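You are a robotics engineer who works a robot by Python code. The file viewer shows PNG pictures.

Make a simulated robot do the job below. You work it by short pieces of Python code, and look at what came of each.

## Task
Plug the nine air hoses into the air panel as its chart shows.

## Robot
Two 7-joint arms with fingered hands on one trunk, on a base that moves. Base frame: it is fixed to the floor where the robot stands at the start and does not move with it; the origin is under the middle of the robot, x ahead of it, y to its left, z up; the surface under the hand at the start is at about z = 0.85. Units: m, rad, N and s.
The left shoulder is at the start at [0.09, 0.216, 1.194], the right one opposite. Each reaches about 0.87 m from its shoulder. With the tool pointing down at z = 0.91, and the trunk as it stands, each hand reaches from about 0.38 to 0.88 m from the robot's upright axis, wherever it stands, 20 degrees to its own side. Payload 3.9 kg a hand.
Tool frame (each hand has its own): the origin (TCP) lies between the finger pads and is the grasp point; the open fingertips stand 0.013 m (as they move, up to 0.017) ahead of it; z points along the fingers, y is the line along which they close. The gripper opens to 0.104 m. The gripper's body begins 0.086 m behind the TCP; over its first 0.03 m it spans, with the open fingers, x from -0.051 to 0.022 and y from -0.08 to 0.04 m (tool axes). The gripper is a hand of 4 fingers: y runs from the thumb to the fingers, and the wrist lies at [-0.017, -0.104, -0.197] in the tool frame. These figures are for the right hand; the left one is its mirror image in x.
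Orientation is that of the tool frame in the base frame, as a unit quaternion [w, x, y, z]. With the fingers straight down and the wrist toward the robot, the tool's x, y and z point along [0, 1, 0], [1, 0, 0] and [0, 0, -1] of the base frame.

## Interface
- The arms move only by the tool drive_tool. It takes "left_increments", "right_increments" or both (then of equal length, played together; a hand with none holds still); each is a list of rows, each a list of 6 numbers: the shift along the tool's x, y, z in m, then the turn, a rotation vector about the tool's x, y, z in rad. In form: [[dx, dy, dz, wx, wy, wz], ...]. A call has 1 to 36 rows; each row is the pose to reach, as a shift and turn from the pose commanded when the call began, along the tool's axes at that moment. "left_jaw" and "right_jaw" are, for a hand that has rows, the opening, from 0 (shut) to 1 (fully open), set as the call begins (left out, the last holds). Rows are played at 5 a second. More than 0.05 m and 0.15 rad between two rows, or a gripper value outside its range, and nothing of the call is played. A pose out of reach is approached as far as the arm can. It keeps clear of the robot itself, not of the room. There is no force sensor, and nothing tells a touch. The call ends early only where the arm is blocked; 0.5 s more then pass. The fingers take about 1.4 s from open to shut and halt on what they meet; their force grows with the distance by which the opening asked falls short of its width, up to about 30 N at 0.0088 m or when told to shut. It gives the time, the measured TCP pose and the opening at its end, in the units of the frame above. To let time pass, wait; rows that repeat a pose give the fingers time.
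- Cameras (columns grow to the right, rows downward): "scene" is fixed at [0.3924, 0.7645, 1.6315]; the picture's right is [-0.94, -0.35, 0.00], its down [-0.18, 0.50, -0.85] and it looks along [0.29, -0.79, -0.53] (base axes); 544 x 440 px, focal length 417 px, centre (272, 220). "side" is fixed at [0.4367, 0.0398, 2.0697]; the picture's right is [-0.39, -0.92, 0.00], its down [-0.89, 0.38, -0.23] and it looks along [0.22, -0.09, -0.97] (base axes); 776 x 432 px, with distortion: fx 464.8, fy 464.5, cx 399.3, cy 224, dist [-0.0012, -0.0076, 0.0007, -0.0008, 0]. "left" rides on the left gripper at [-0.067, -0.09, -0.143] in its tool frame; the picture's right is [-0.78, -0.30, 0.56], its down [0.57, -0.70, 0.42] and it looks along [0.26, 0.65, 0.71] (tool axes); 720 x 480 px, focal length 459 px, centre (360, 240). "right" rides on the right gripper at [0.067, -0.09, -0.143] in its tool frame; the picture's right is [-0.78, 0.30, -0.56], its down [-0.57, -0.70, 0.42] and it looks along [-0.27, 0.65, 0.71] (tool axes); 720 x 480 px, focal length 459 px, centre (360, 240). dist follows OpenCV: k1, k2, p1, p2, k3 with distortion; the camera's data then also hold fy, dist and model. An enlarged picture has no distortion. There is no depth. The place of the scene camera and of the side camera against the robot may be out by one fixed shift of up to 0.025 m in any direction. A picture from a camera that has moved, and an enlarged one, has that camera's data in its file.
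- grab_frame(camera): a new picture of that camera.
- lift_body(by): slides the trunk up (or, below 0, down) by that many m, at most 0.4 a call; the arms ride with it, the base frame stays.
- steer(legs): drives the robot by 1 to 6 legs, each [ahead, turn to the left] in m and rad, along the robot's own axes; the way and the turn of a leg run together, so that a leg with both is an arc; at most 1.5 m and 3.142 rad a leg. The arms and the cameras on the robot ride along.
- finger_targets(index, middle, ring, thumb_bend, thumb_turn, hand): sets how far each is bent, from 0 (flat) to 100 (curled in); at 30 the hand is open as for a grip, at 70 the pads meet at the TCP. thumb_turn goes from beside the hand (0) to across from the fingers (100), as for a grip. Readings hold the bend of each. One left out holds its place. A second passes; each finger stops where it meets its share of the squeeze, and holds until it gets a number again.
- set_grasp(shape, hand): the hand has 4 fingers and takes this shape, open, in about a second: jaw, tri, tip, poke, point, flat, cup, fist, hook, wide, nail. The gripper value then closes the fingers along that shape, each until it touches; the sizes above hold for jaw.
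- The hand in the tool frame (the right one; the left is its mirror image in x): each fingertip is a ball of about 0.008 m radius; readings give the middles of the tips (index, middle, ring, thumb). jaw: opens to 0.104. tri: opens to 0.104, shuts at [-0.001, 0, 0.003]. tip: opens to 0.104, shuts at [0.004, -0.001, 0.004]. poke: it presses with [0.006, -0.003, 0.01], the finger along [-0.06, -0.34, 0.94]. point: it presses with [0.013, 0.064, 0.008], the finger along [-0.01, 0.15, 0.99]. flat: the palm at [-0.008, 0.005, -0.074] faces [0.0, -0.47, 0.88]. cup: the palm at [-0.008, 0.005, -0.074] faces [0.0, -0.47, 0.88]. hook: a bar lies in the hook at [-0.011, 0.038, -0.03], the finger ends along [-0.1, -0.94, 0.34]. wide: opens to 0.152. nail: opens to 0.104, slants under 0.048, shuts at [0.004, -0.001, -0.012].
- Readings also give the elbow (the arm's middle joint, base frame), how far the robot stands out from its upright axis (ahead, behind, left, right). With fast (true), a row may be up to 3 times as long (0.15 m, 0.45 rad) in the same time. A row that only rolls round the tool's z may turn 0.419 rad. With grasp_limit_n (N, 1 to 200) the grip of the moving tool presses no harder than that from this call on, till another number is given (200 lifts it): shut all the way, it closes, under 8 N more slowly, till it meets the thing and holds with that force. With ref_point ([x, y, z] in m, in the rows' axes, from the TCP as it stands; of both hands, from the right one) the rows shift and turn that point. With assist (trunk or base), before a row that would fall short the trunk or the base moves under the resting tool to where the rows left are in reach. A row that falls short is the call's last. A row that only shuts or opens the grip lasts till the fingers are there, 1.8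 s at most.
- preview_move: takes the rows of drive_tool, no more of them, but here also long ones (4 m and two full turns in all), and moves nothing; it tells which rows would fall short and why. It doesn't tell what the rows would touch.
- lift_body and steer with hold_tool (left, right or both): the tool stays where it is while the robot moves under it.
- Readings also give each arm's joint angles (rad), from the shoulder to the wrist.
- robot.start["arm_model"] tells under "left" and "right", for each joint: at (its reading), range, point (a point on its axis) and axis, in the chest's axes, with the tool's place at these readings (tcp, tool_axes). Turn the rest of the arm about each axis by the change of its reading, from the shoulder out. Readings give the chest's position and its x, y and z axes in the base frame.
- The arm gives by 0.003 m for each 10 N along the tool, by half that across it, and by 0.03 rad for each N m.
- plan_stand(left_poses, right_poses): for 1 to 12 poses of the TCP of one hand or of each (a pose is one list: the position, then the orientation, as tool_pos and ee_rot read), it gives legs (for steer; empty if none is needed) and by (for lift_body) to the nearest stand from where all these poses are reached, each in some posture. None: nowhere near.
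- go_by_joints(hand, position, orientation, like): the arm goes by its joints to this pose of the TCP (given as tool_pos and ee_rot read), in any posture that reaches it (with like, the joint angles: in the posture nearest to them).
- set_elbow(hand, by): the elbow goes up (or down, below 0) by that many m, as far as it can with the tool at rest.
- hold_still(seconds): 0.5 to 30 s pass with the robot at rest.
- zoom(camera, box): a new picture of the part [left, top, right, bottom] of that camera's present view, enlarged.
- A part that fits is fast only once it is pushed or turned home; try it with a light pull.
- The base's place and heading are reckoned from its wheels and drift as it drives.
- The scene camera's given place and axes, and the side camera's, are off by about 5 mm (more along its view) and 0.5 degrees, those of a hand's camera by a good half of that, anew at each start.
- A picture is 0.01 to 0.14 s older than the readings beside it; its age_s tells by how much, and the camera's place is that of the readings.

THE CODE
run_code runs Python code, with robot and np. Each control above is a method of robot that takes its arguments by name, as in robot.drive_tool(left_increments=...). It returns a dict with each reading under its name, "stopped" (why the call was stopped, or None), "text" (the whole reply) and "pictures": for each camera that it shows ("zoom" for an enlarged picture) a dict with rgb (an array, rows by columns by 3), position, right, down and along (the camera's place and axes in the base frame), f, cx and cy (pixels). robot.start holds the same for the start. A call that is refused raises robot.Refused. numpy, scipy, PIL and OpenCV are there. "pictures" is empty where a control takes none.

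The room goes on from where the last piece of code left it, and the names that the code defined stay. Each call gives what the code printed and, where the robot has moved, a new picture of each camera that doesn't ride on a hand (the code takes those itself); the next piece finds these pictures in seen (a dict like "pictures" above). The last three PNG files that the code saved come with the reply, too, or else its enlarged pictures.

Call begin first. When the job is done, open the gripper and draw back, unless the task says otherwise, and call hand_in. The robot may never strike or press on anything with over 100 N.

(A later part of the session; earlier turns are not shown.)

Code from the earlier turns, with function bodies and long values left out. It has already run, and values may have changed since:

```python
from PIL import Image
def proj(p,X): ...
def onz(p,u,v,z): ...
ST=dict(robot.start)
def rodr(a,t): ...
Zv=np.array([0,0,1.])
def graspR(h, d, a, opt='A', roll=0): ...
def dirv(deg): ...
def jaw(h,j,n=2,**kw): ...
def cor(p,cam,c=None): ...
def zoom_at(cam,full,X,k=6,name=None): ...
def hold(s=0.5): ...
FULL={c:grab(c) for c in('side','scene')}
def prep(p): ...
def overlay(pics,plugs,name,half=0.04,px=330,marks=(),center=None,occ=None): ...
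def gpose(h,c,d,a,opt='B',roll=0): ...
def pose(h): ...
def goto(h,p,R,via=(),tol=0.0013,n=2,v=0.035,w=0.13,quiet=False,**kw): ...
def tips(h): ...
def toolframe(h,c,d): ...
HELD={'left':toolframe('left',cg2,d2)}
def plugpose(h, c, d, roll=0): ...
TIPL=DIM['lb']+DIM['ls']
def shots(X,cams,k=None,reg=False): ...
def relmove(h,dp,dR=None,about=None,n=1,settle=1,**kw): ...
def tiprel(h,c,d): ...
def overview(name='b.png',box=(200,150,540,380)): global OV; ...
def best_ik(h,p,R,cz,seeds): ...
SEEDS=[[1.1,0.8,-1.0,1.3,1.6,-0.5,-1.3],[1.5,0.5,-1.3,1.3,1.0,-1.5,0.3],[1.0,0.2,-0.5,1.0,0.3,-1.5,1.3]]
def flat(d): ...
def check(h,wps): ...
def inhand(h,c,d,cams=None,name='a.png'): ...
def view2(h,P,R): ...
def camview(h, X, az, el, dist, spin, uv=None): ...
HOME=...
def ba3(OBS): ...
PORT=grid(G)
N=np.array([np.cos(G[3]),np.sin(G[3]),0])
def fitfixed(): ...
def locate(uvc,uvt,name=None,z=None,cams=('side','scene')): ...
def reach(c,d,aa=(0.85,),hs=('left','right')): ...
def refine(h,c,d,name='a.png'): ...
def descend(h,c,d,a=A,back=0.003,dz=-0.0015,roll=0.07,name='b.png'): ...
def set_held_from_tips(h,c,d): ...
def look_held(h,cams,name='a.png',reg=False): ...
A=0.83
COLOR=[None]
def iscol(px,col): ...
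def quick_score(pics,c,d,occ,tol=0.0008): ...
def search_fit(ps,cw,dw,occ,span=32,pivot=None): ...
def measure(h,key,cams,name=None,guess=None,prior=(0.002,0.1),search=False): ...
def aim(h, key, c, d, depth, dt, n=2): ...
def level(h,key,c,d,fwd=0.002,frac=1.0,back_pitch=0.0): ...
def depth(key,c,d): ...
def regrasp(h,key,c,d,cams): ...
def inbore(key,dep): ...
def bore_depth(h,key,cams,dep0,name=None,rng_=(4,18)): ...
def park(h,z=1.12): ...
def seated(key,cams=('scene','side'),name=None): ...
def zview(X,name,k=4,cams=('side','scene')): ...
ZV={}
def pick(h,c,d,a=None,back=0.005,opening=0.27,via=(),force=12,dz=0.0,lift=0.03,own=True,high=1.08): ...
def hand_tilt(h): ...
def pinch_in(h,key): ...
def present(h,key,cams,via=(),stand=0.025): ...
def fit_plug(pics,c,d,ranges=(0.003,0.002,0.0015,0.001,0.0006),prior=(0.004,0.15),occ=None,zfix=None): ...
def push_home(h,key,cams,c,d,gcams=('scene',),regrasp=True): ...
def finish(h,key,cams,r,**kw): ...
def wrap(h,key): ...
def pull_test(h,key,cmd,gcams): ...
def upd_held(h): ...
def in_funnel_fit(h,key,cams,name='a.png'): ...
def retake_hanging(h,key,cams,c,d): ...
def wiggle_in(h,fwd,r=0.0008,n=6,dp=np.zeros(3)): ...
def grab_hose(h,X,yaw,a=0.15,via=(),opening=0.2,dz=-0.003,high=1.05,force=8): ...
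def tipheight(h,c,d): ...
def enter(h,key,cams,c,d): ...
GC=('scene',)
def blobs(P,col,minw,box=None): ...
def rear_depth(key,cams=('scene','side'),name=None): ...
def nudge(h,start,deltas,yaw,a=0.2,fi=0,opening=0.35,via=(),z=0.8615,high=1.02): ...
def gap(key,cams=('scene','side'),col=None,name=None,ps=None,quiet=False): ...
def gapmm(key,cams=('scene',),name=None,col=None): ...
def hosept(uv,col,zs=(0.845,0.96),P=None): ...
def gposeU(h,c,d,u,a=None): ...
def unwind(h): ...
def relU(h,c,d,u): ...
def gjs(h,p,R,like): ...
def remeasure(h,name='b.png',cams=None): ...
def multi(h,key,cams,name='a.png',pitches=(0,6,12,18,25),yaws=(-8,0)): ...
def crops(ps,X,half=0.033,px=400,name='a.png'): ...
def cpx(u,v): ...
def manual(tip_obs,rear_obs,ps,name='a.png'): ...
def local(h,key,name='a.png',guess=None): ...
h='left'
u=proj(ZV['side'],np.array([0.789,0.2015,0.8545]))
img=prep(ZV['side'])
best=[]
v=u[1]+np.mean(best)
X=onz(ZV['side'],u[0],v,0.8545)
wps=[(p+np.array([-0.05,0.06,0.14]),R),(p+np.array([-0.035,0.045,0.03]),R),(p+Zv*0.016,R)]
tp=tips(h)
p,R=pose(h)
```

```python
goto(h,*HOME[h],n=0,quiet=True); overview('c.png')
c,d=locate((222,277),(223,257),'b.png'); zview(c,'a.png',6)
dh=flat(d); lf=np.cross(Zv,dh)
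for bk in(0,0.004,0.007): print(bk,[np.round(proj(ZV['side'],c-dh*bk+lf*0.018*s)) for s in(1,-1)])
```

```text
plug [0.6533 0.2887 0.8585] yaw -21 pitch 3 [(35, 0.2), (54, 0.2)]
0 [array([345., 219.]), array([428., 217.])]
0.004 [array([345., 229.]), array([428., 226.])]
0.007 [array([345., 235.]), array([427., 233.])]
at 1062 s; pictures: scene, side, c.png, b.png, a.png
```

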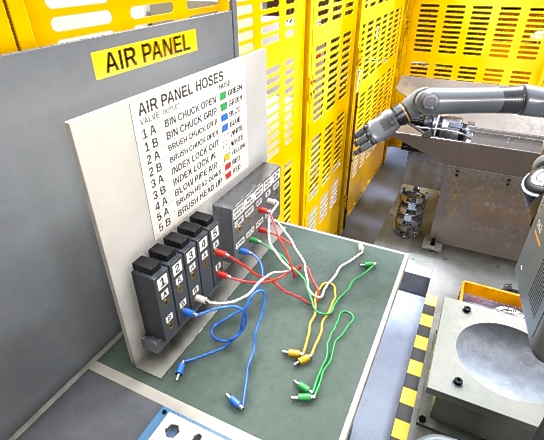

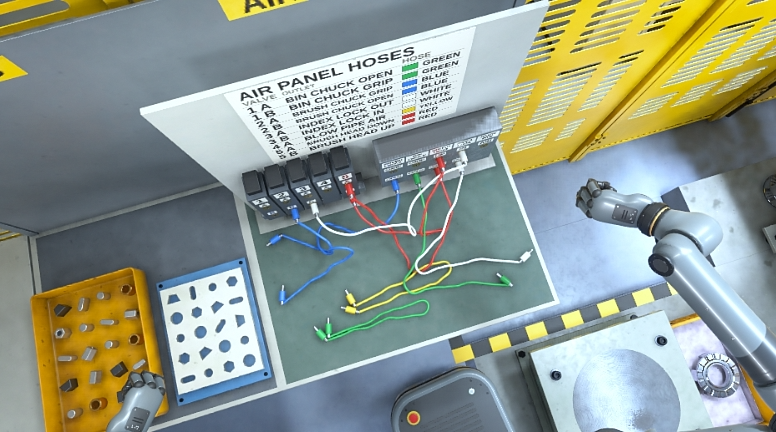

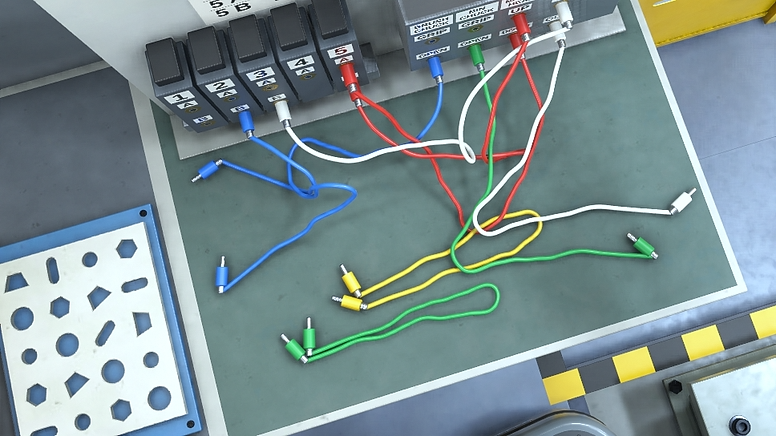

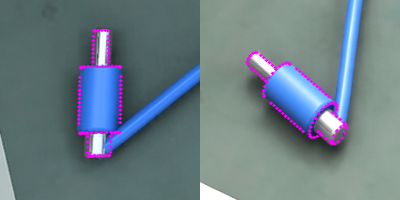

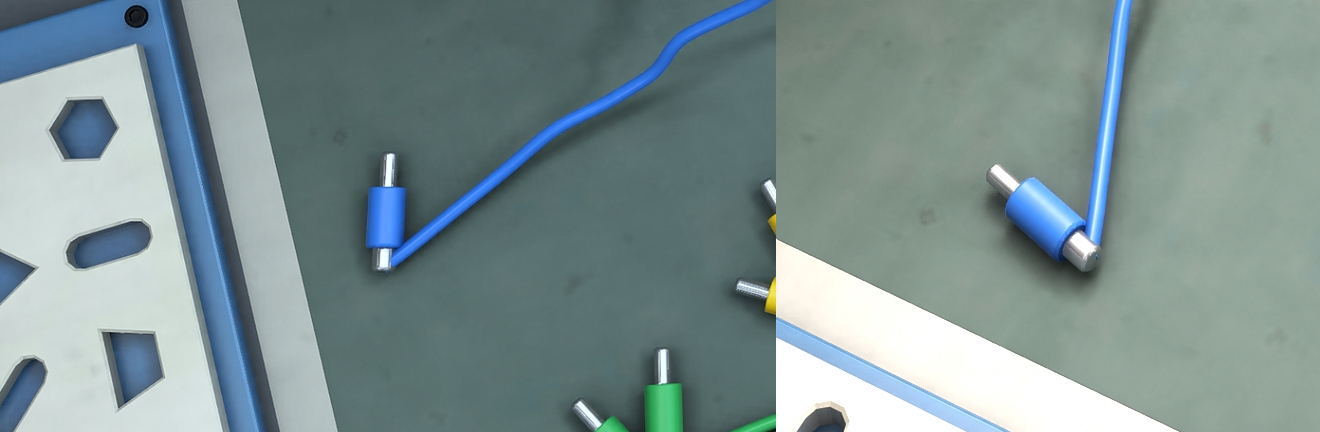

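```python
def swing(h,c,d,ang,a=0.3,fwd=0.008,via=(),shift=np.zeros(3),high=0.98,opening=0.22):
    dh=flat(d); c=np.r_[c[:2],0.8595]; p,R=gpose(h,c+dh*fwd,dh,a); piv=c-dh*0.022
    Q=rodr(Zv,np.radians(ang)); Qh=rodr(Zv,np.radians(ang/2)); lift=Zv*0.003
    w1=(piv+Qh@(p-piv)+lift+shift/2,Qh@R); w2=(piv+Q@(p-piv)+lift*0.3+shift,Q@R)
    wps=list(via)+[(np.r_[p[:2],high],R),(p+Zv*0.025,R)]
    if not check(h,wps+[(p,R),w1,w2]): return False
    jaw(h,opening,1,grasp_limit_n=8); goto(h,*wps[-1],via=wps[:-1],quiet=True); goto(h,p,R,v=0.006,n=0,quiet=True); tiprel(h,c,dh)
    jaw(h,0.0,4,grasp_limit_n=8); tiprel(h,c,dh)
    goto(h,*w2,via=[(p+lift,R),w1],v=0.008,w=0.08,n=0,quiet=True)
    jaw(h,opening,3); relmove(h,Zv*0.06,n=5); return True
swing(h,c,d,60,shift=np.array([0,-0.01,0]))
p,R=pose(h); goto(h,*HOME[h],via=[(p+Zv*0.08,R)],n=0,quiet=True); overview('a.png')
```

```text
left at [0.6642 0.2856 0.8668] err 3.3mm 0.006rad q [1.051, 0.939, -1.356, 0.675, -0.56, 1.262, 0.963]
index [  9.9 -17.8   4. ] thumb [ 7.6 20.1  2.9] middle [ 7.4  9.8 53.9]
index [  7.6 -12.6   3.5] thumb [ 9.5 14.   4.1] middle [ 4.7 10.8 60.6]
at 1079 s; pictures: scene, side, a.png
```

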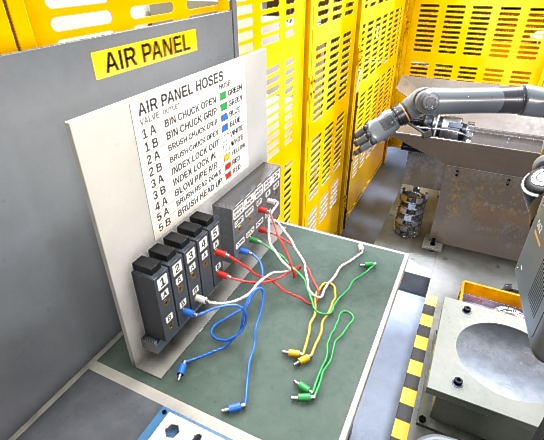

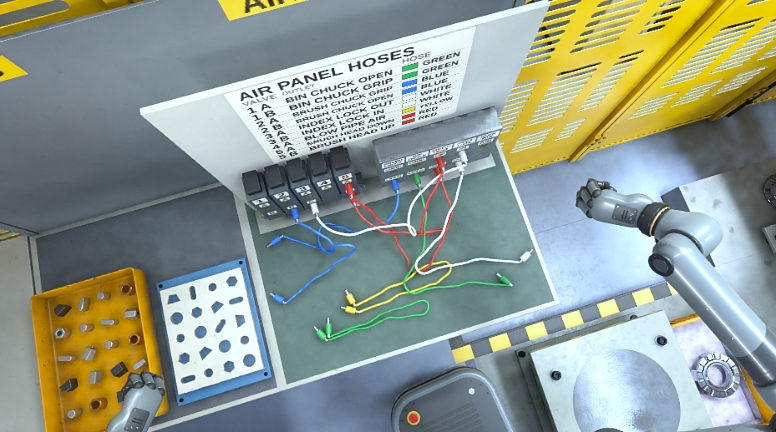

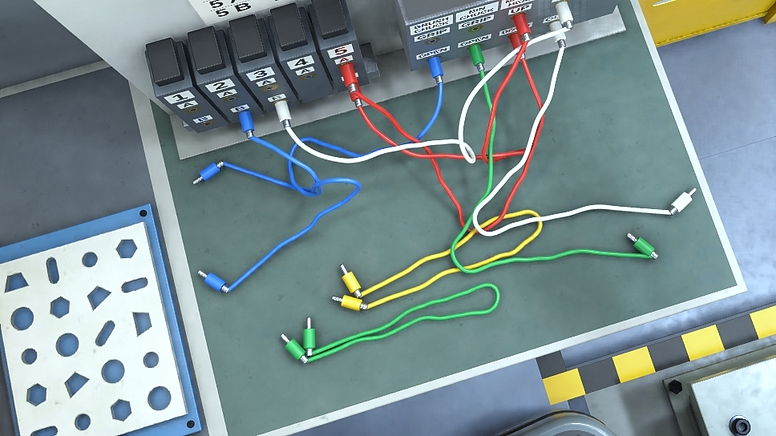

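```python
COLOR[0]='blue'; h='left'; key='BRC_GRIP'; CAMS=[h,'scene','side']
c,d=locate((215,283),(199,272),'c.png'); c[2]=min(c[2],0.859)
if pick(h,c,d,back=0.006,high=0.99):
    c1,d1=remeasure(h)
```

```text
plug [0.6493 0.2996 0.8584] yaw 34 pitch -1 [(37, 0.0), (73, 0.0)]
own cam: shift [-0.1 -0.2 -0.3] dyaw 2.6 [(63, 0.0)]
left at [0.6437 0.2956 0.8673] err 3.4mm 0.007rad q [1.028, 1.384, -1.695, 1.758, -0.623, -0.527, 1.47]
index [ -5.8 -19.3   3.9] thumb [-7.  16.9  3.2] middle [-34.2   7.9  46.2]
left at [0.644  0.2964 0.8665] err 3.2mm 0.006rad q [1.023, 1.382, -1.689, 1.747, -0.634, -0.508, 1.478]
index [ -6.9 -12.9   0.5] thumb [-5.8 14.1  3.4] middle [-38.5   9.3  49.4]
held: shift [ 0.9 -0.9 -1.6] turn 2.0 [(32, 0.8), (4, 0.1), (47, 0.1)] 0.0097
index [ -6.8 -12.5   1.8] thumb [-6.3 14.6  3.3] middle [-41.6   6.1  51.3]
held [0.6501 0.2992 0.8861] yaw 32 pitch -2 [(32, 0.9), (5, 0.1), (53, 0.1)] 0.0097 tilt 0.59
index [ -6.8 -12.5   1.8] thumb [-6.4 14.6  3.3] middle [-41.7   6.1  51.3]
at 1091 s; pictures: scene, side, c.png, a.png, b.png
```

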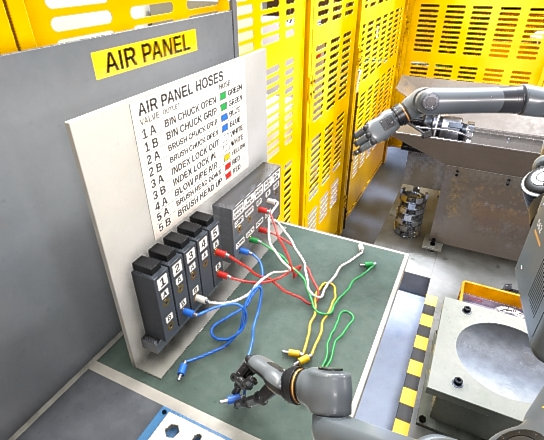

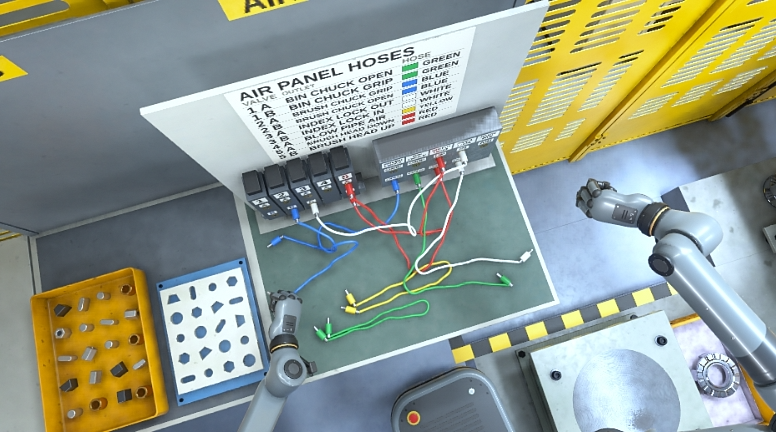

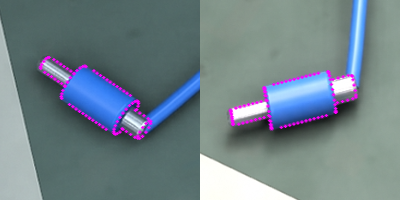

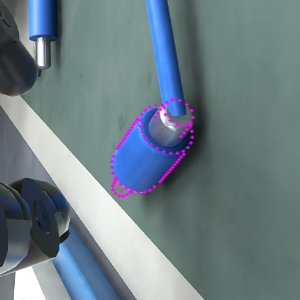

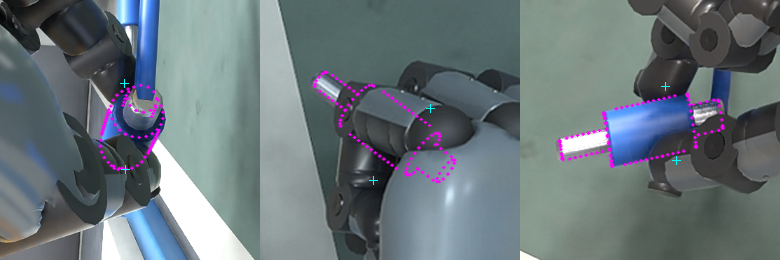

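```python
HELD[h]=toolframe(h,c1,d1)
wps=[plugpose(h,np.array([0.62,0.22,0.99]),dirv(20)),plugpose(h,np.array([0.62,0.06,1.07]),dirv(0)),plugpose(h,PORT[key]-N*(TIPL+0.07)+Zv*0.04,N),plugpose(h,PORT[key]-N*(TIPL+0.022)+Zv*0.02,N)]
if check(h,wps+[plugpose(h,PORT[key]-N*(TIPL-0.02),N)]):
    goto(h,*wps[-1],via=wps[:-1],v=0.017,w=0.08,n=1); hold(0.5)
    overview('c.png'); c,d=measure(h,key,CAMS,'a.png',search=True); tiprel(h,c,d); print(hand_tilt(h))
```

```text
left at [ 0.7445 -0.0886  1.0471] err 1.3mm 0.004rad q [1.613, 0.679, -1.761, 1.326, 0.105, -0.073, 0.873]
BRC_GRIP tip [-22.8   1.4  21.2] ang [2.3 4.1] dev [0.1 0.6 0.4] [(30, 0.2), (30, 0.0), (22, 0.2)] w 0.0099 S
index [ -7.3 -12.9   2. ] thumb [-5.8 14.2  3.3] middle [-37.8   7.2  53.7]
0.8616055022704787
at 1099 s; pictures: scene, side, c.png, a.png
```

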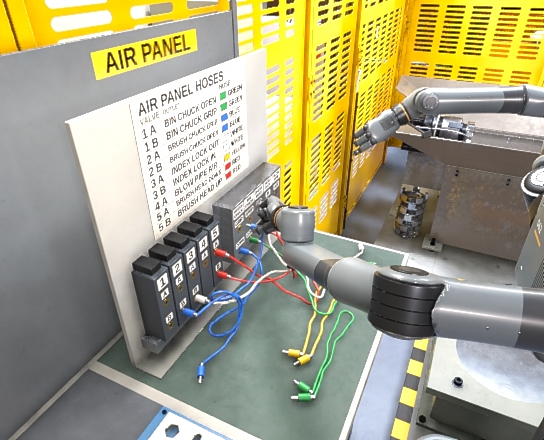

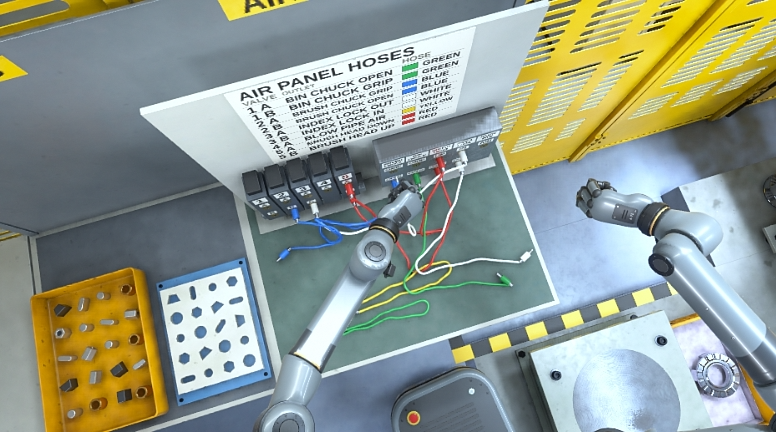

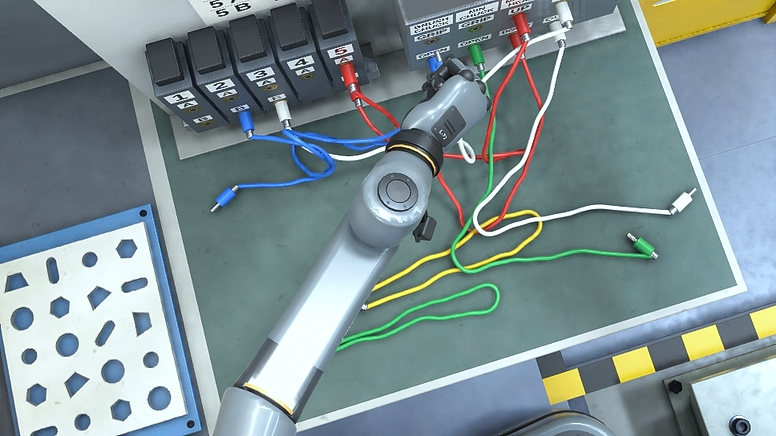

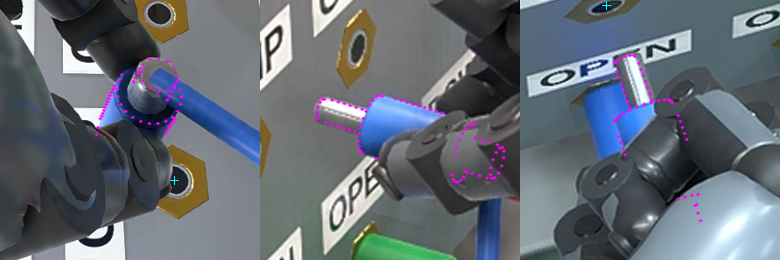

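```python
r=enter(h,key,CAMS,c,d); print(r,hand_tilt(h))
if r is not None: tiprel(h,*r)
```

```text
BRC_GRIP tip [-8.   0.2 -0.9] ang [-2.1 -1. ] dev [ 0.  -0.2  1.2] [(30, 1.3), (26, 0.3), (12, 0.2)] w 0.0099 
BRC_GRIP tip [-3.2  0.9 -1.2] ang [-1.6 -2.1] dev [-1.5  1.4 -1.3] [(33, 0.8), (29, 0.2), (12, 0.0)] w 0.0099 
BRC_GRIP tip [-2.7  0.4  0.6] ang [-2.5 -2.2] dev [ 0.7 -0.7  0.2] [(34, 0.5), (28, 0.1), (9, 0.1)] w 0.0099 
BRC_GRIP tip [ 4.1 -2.3 -2.2] ang [-2.7 -5.4] dev [-1.  -0.1 -0.2] [(41, 1.0), (24, 0.1), (7, 0.1)] w 0.011 
  gap 10.2 tips 2.5 -0.0015
does not go in
None 0.7868253912167069
at 1103 s; pictures: scene, side, a.png
```

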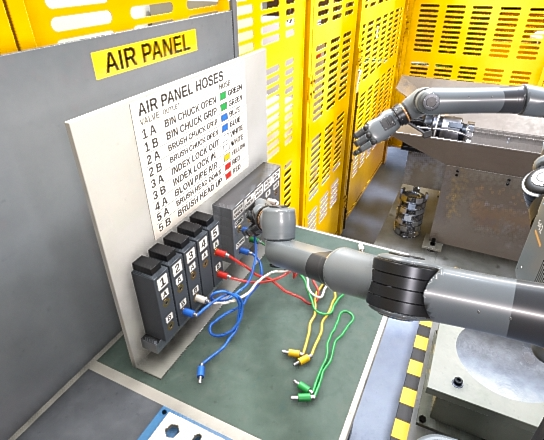

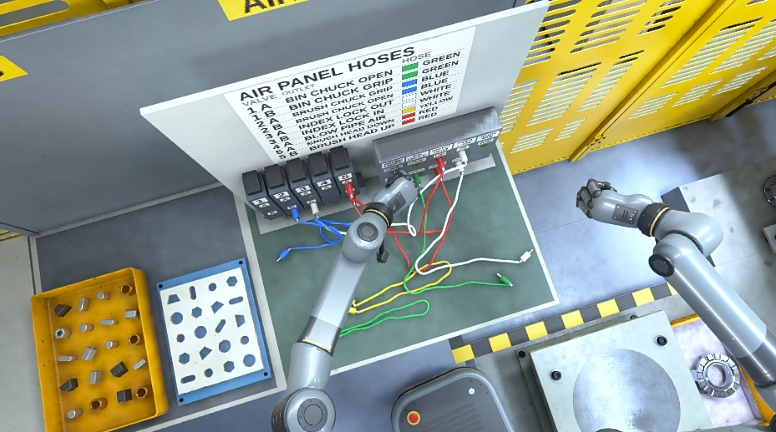

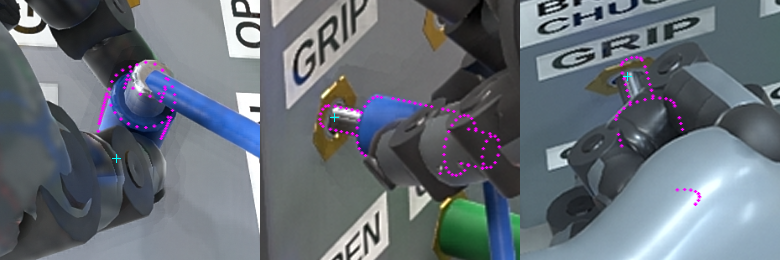

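```python
c,d=local(h,key,'b.png',guess=inbore(key,0.004))
wiggle_in(h,0.003,n=6)
c,d=local(h,key,guess=inbore(key,0.007)); print(gapmm(key,GC,name='c.png'))
```

```text
BRC_GRIP tip [ 3.5  1.  -0.1] ang [ 1.9 -2.5] [(34, 0.8), (28, 0.4), (6, 0.3)] tilt 0.79 w 0.011
index [ -4.4 -13.7   1.6] thumb [-3.5 13.   2.7] middle [-38.8   7.8  52.8]
BRC_GRIP tip [7.3 1.5 0.7] ang [2.3 0.1] [(34, 0.9), (20, 0.1), (5, 0.2)] tilt 0.79 w 0.0112
index [ -4.9 -13.6   2.7] thumb [-3.  13.8  4.7] middle [-36.9   8.1  55.3]
6.68
at 1105 s; pictures: scene, side, b.png, a.png, c.png
```

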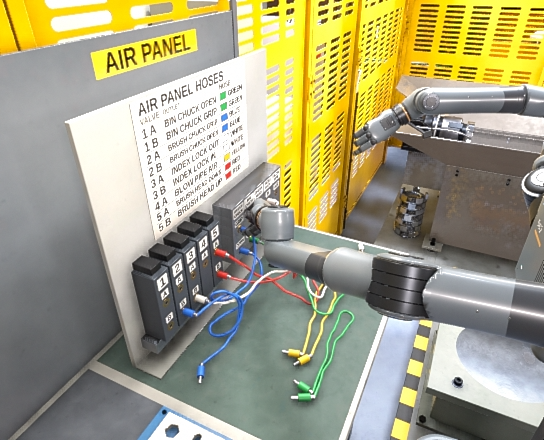

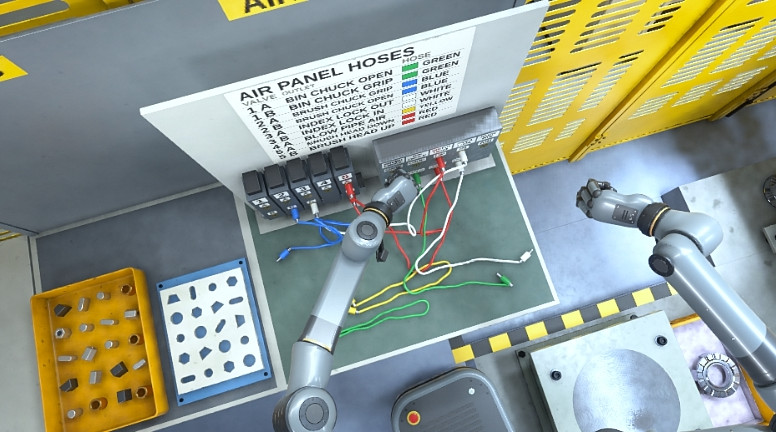

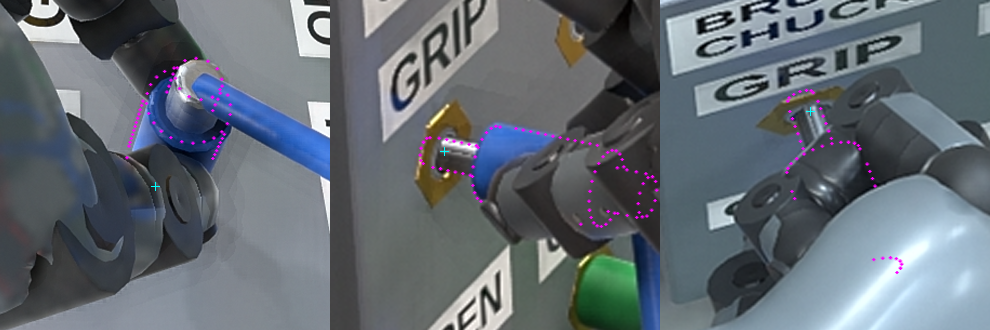

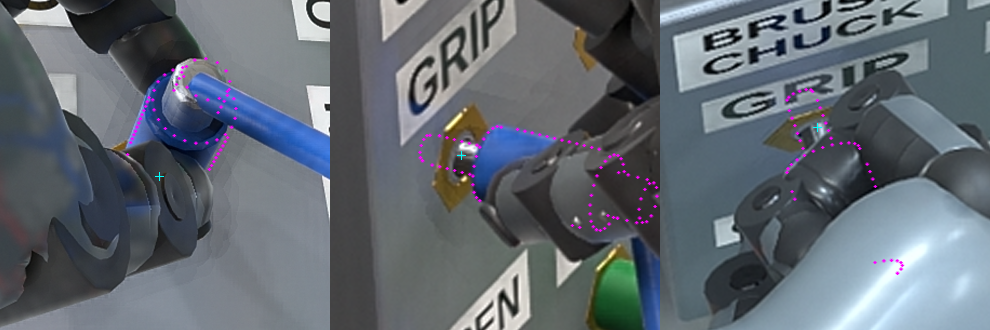

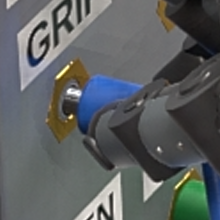

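```python
finish(h,key,CAMS,inbore(key,0.0077))
```

```text
let go: gap 7.0 (fit 6.8)
index [ -6.  -19.2   0.5] thumb [-7.2 18.7 -2.3] middle [-35.    9.4  40.6]
cmd 17 pinch 10.7 gap 4.8 ch -0.0025 | cmd 19 pinch 11.1 gap 4.6 ch -0.0029 | cmd 21 pinch 16.3 gap 1.0 ch -0.0018 | cmd 23 pinch 16.3 gap 0.2 ch -0.0022
under pull: gap 0.2 pinch -18.6 0.0012 0.0134
home True
left at [0.5581 0.5792 1.088 ] err 8.3mm 0.006rad q [1.829, 2.103, -1.885, 1.782, 2.143, -0.59, -1.457]
BRC_GRIP final gap [0.2, -0.8]
at 1125 s; pictures: scene, side, b.png, a.png, c.png
```

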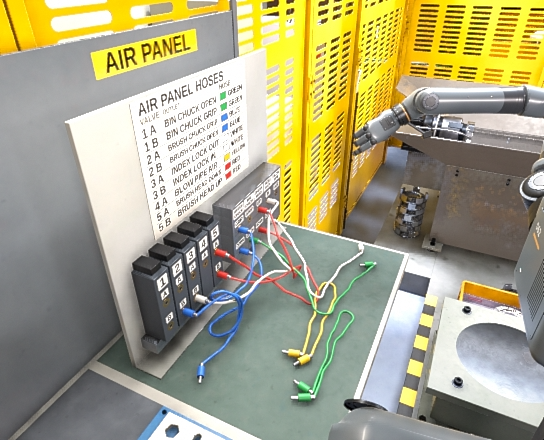

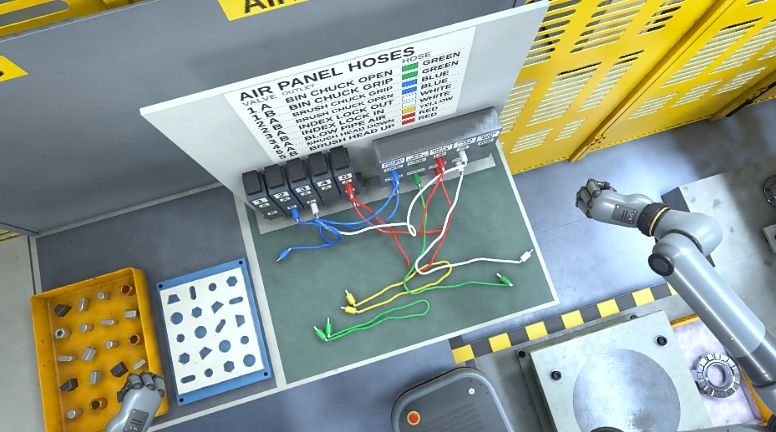

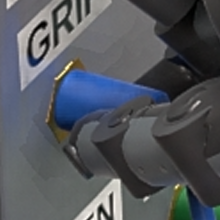

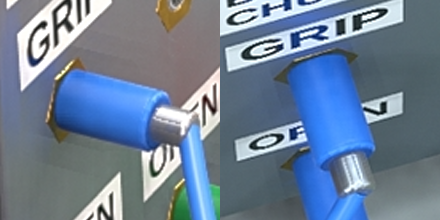

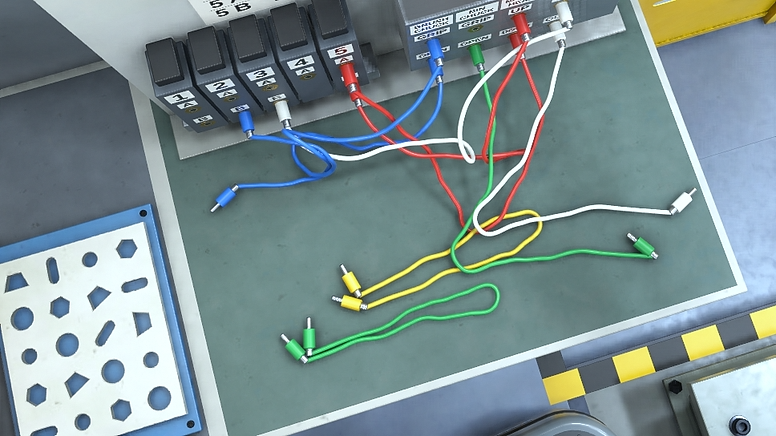

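```python
c,d=locate((225,197),(211,211),'b.png'); zview(np.array([0.73,0.17,0.9]),'a.png',6)
for yaw in (115,100,90):
    for a in (0.0,0.25): print(yaw,a,best_ik('left',*gpose('left',c,dirv(yaw),a),1.12,SEEDS+[[0.9,1.0,-1.3,1.6,-0.1,0.5,0.8],[0.5,0.5,-1,1.5,-1,-1,2]]))
```

```text
plug [0.7566 0.2457 0.8583] yaw 112 pitch 2 [(57, 0.3), (44, 0.3)]
115 0.0 (np.float64(0.63), array([ 1.1,  0.7, -1. ,  1.2,  0.6, -1.4,  1.5]))
115 0.25 (np.float64(0.51), array([ 1. ,  0.2, -0.4,  0.8, -0.2, -1.5,  1. ]))
100 0.0 (np.float64(0.8), array([ 1.1,  0.8, -1.1,  1.3,  0.7, -1.2,  1.3]))
100 0.25 (np.float64(0.66), array([ 1.1,  0.7, -1.1,  1.2,  0.5, -1.4,  1.2]))
90 0.0 (np.float64(0.94), array([ 1.1,  0.9, -1.1,  1.3,  0.8, -1.1,  1.1]))
90 0.25 (np.float64(0.78), array([ 1.1,  0.8, -1.1,  1.3,  0.6, -1.2,  1.1]))
at 1125 s; pictures: b.png, a.png
```

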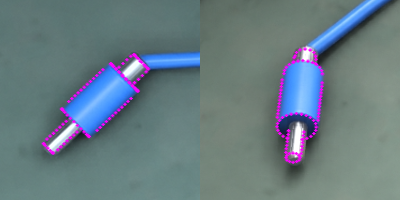

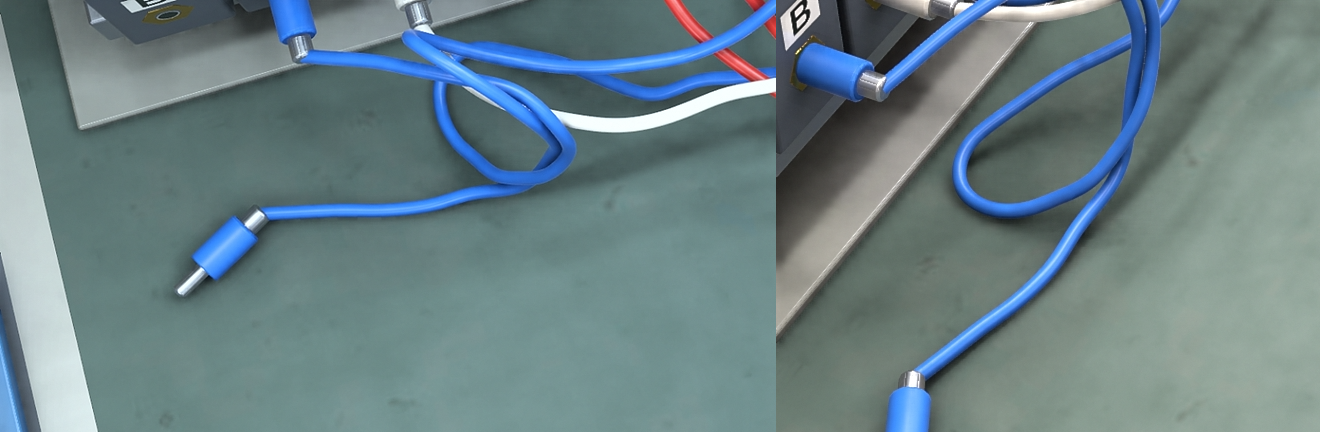

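```python
h='left'
if gjs(h,np.array([0.62,0.40,1.10]),graspR(h,dirv(70),0.3,'B'),[1.0,1.6,-1.1,1.8,0.8,-0.7,0.9]):
    print(swing(h,c,d,-98,a=0.1,fwd=0.0,shift=np.array([-0.04,0.02,0]),high=1.04))
    p,R=pose(h); goto(h,*HOME[h],via=[(p+Zv*0.1+np.array([-0.03,0.03,0]),R)],n=0,quiet=True); overview('a.png')
```

```text
gjs [ 1.23  1.68 -1.09  1.89  1.41 -0.99  0.18] xmax 0.620 zmin 1.088 y 0.4 0.58
left gj None [0.6204, 0.4002, 1.1012] [1.201, 1.676, -1.054, 1.883, 1.414, -1.007, 0.171]
left at [0.7574 0.2497 0.8653] err 3.5mm 0.005rad q [1.175, 0.681, -1.342, 1.107, 0.686, -1.253, 1.531]
index [  1.4 -22.    2.7] thumb [-2.2 16.8  1.1] middle [ 8.5  6.3 51.5]
index [ -0.9 -13.7   0.7] thumb [ 0.3 12.9  1.7] middle [ 7.9  7.4 59.9]
True
left at [0.5623 0.5791 1.0849] err 5.5mm 0.004rad q [0.913, 2.084, -1.063, 1.733, 2.44, -0.511, -1.602]
at 1148 s; pictures: scene, side, a.png
```

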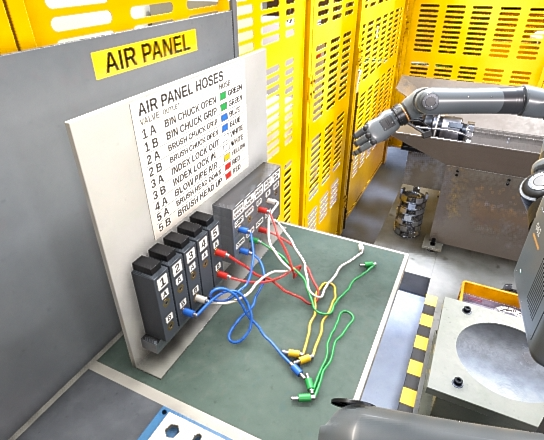

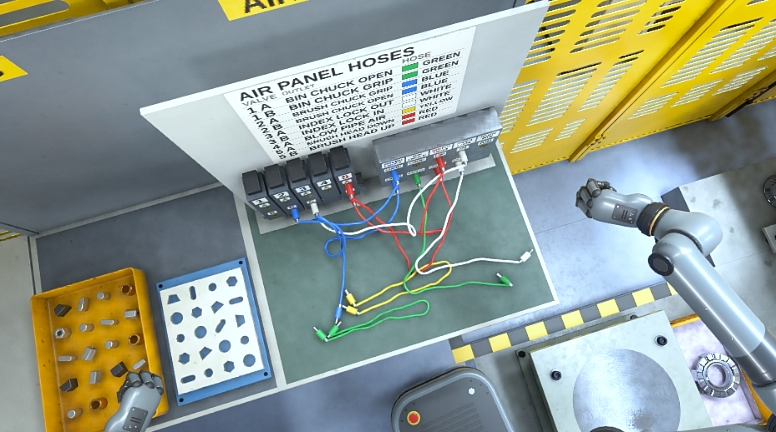

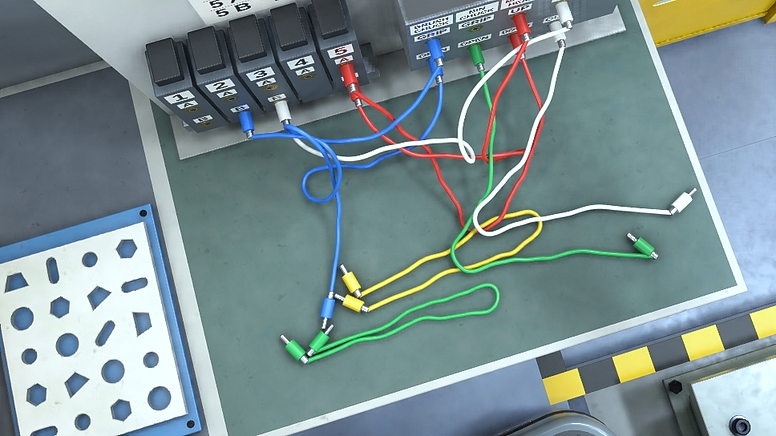

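```python
zview(onz(OV,325,315,0.858),'a.png',6)
COLOR[0]='green'; cG1,dG1=locate((319,342),(332,326),'b.png'); cG2,dG2=locate((294,350),(282,335),'c.png')
COLOR[0]='blue'; cb,db=locate((328,308),(324,329))
```

```text
plug [0.518  0.1959 0.858 ] yaw -60 pitch 2 [(35, 0.1), (46, 0.1)]
plug [0.5198 0.2299 0.8583] yaw 22 pitch -2 [(42, 0.1), (60, 0.1)]
plug [0.5551 0.1693 0.8584] yaw 145 pitch 1 [(44, 0.3), (49, 0.3)]
at 1148 s; pictures: a.png, b.png, c.png
```

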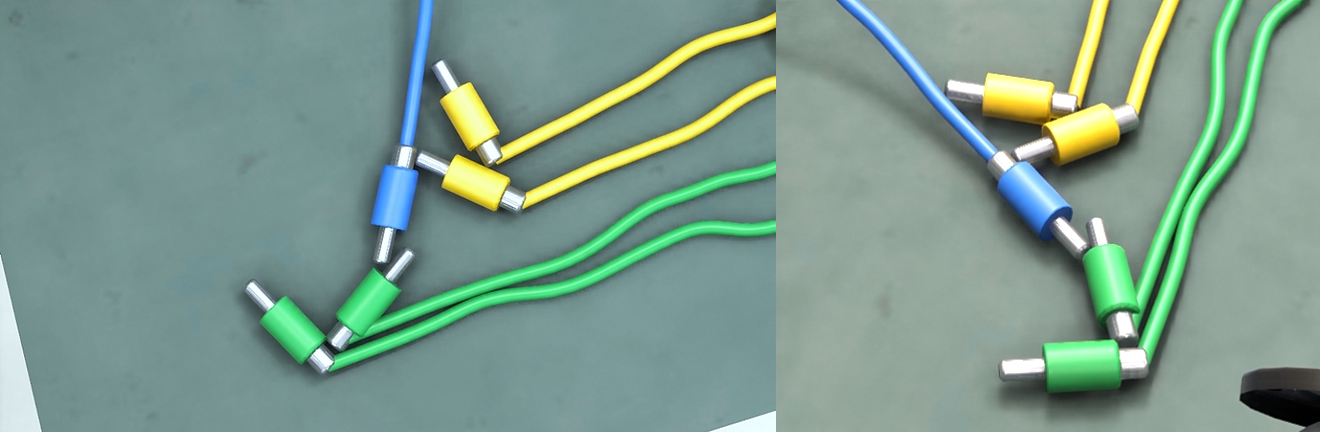

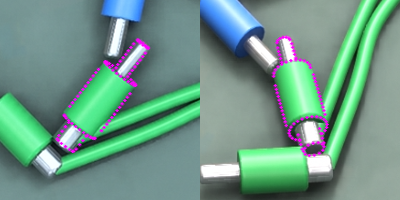

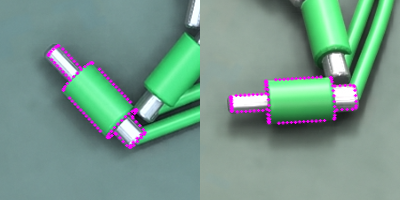

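```python
zview(np.array([0.65,0.13,0.89]),'a.png',6)
img=prep(ZV['side']); m=iscol(img,'blue')
for v in (400,360,320,280,240,200):
    us=np.where(m[v])[0]
    if len(us):
        u=np.median(us[np.abs(us-400)<70]); print(v,u,hosept((u,v),'blue',zs=(0.848,0.97)))
```

```text
400 404.5 [(array([0.5783, 0.1549, 0.857 ]), 6.0), (array([0.5775, 0.1543, 0.864 ]), 2.0)]
360 410.5 [(array([0.5932, 0.1461, 0.858 ]), 6.0), (array([0.5922, 0.1454, 0.866 ]), 2.5)]
320 416.5 [(array([0.6081, 0.1371, 0.86  ]), 6.0)]
280 422.0 [(array([0.6227, 0.1282, 0.8645]), 6.0)]
240 425.5 [(array([0.6377, 0.12  , 0.8685]), 6.0)]
200 425.0 [(array([0.6534, 0.1135, 0.873 ]), 7.0), (array([0.6522, 0.1131, 0.8795]), 1.5)]
at 1148 s; pictures: a.png
```

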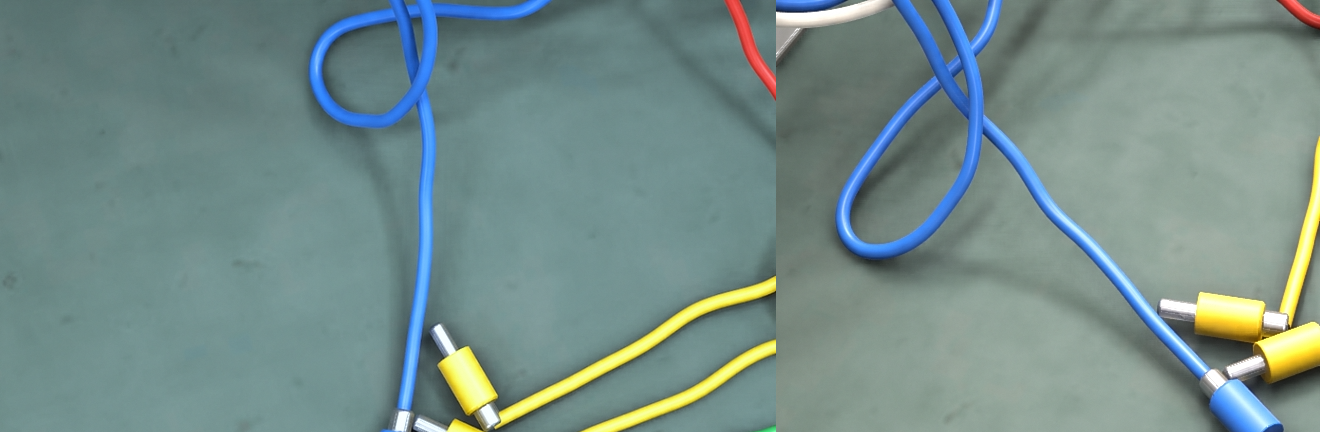

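```python
h='right'
X=np.array([0.646,0.1165,0.871])
if grab_hose(h,X,-26,a=0.2,opening=0.2,dz=-0.002,force=10,high=1.08,via=[(np.array([0.58,-0.15,1.12]),graspR(h,dirv(-26),0.4,'B'))]):
    relmove(h,Zv*0.05,n=8); hold(0.5)
    z=cor(zoom_at('scene',FULL['scene'],np.array([0.62,0.13,0.9]),5),'scene'); Image.fromarray(z['rgb']).save('b.png')
```

```text
0.0 [[0.0071, 0.0039, 0.0055], [-0.0121, -0.0034, -0.0503], [-0.0292, -0.0066, -0.0589], [-0.0001, -0.0098, 0.0039]]
at 1162 s; pictures: scene, side, a.png, b.png
```

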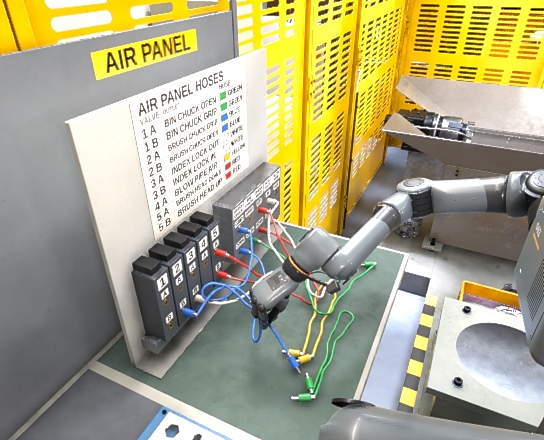

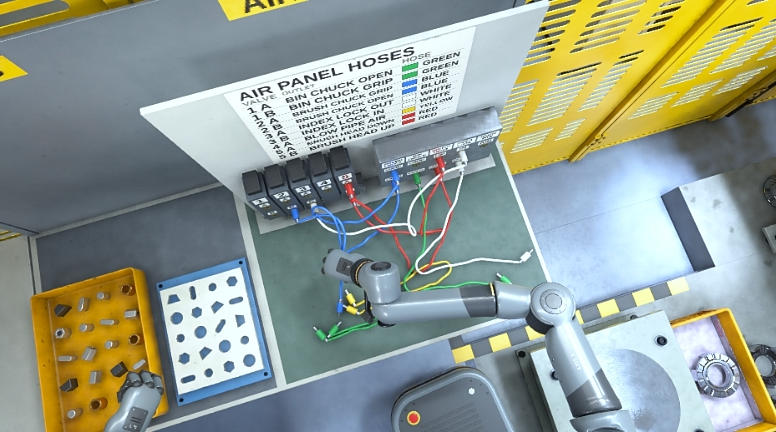

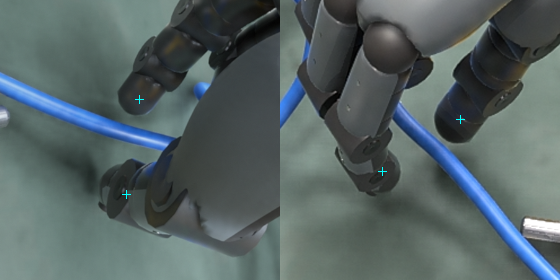

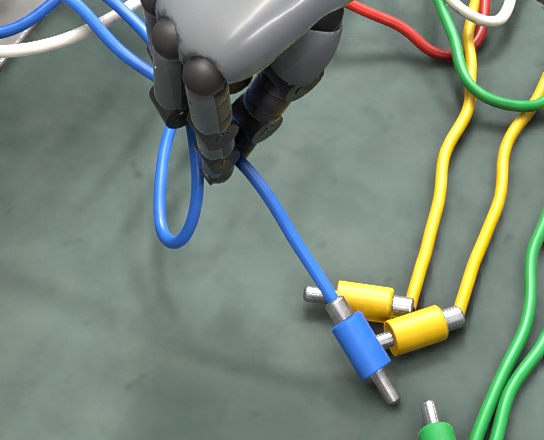

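```python
p,R=pose(h)
p2,R2=gpose(h,np.array([0.62,0.015,1.02]),dirv(0),0.2)
if check(h,[(p+Zv*0.05,R),(p2,R2)]):
    goto(h,p2,R2,via=[(p+Zv*0.05,R)],v=0.01,w=0.05,n=0); hold(1.0); overview('a.png')
    z=cor(zoom_at('scene',FULL['scene'],np.array([0.66,0.08,0.95]),3.5),'scene'); Image.fromarray(z['rgb']).save('b.png')
```

```text
right at [0.6232 0.015  1.0218] err 2.0mm 0.006rad q [1.244, 0.841, -1.016, 1.74, 1.475, -0.944, -0.25]
at 1168 s; pictures: scene, side, a.png, b.png
```

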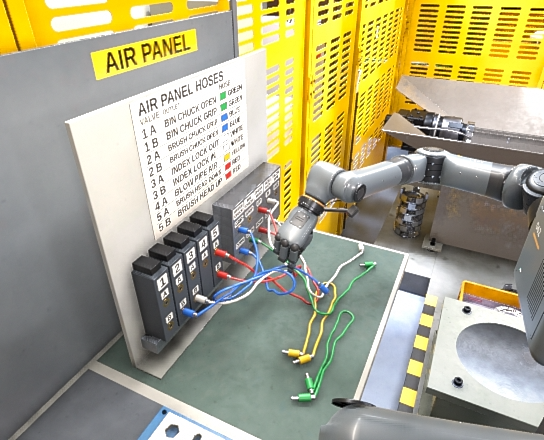

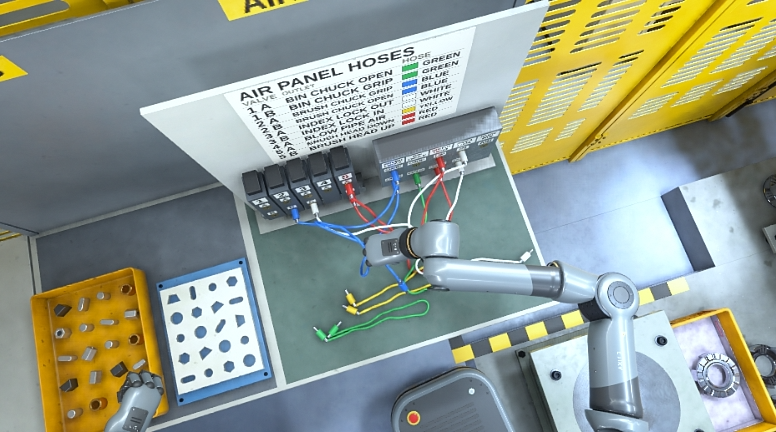

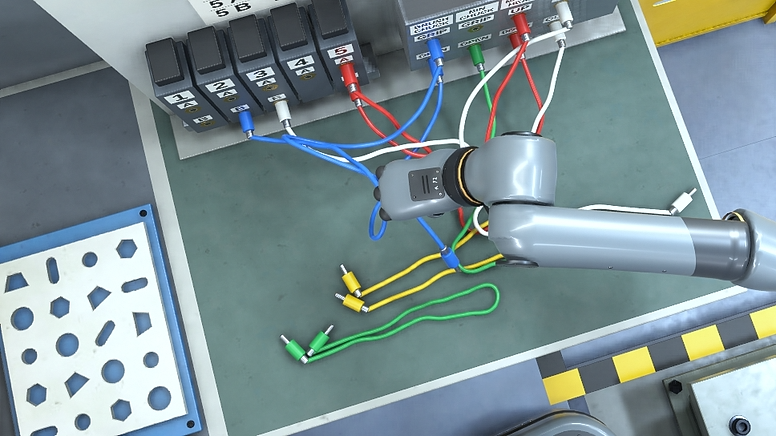

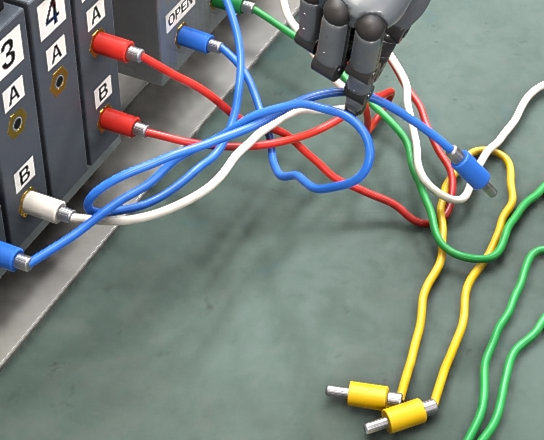

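```python
h='left'; COLOR[0]='green'
if gjs(h,np.array([0.56,0.42,1.08]),graspR(h,dirv(22),0.3,'B'),[0.9,1.9,-1.3,1.8,-0.1,0.3,0.8]):
    print(swing(h,cG2,dG2,18,a=0.2,fwd=0.009,shift=np.array([0.012,0.05,0]),high=0.98))
    p,R=pose(h); goto(h,*HOME[h],via=[(p+Zv*0.1,R)],n=0,quiet=True); overview('a.png')
```

```text
gjs [ 1.12  1.79 -1.22  1.45 -0.68  1.08  1.59] xmax 0.664 zmin 1.080 y 0.41 0.65
left gj None [0.5598, 0.4203, 1.0803] [1.021, 1.787, -1.119, 1.445, -0.696, 1.082, 1.599]
index [  8.6 -19.5   1.9] thumb [ 7.8 19.8  1.7] middle [11.1  8.  52.4]
index [ 6.7 -9.7  1.6] thumb [ 8.1 17.3  2.2] middle [ 9.   9.6 60.8]
True
left at [0.5606 0.5792 1.0839] err 4.1mm 0.006rad q [1.15, 2.059, -1.564, 1.576, -0.236, 0.522, 0.92]
at 1193 s; pictures: scene, side, a.png
```

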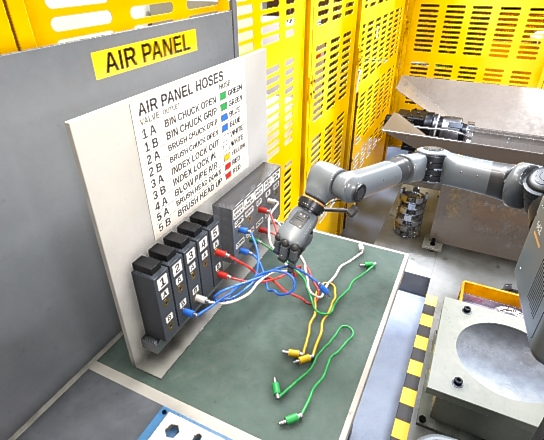

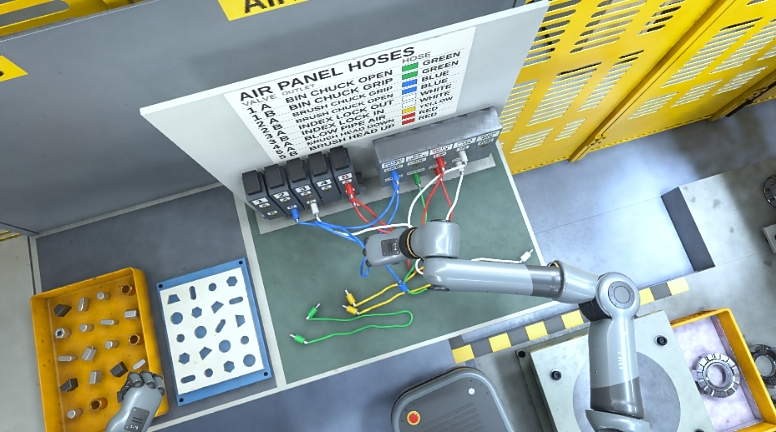

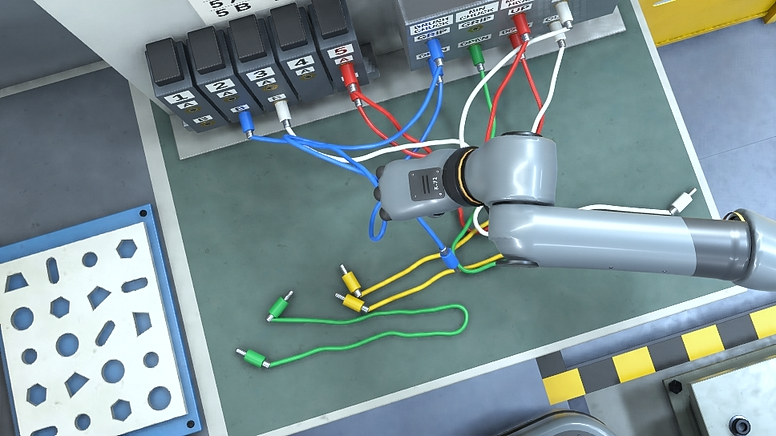

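```python
cG1,dG1=locate((279,308),(293,291),'b.png')
yaw=np.degrees(np.arctan2(dG1[1],dG1[0]))
print(swing(h,cG1,dG1,25-yaw,a=0.3,fwd=0.008,high=0.98,via=[(np.array([0.6,0.36,1.05]),graspR(h,dirv(-20),0.4,'B'))]))
p,R=pose(h); goto(h,*HOME[h],via=[(p+Zv*0.1,R)],n=0,quiet=True); overview('a.png')
```

```text
plug [0.5829 0.2315 0.8593] yaw -62 pitch -4 [(42, 0.2), (33, 0.2)]
index [  8.6 -19.2   3.3] thumb [ 6.4 20.   1.7] middle [ 6.7  9.1 53.2]
index [  7.4 -12.9   1.5] thumb [10.7 13.6  2.5] middle [ 4.6  9.2 59.3]
True
left at [0.5622 0.5796 1.0826] err 3.5mm 0.008rad q [1.607, 2.053, -1.958, 1.534, -0.394, 0.555, 1.018]
at 1217 s; pictures: scene, side, b.png, a.png
```

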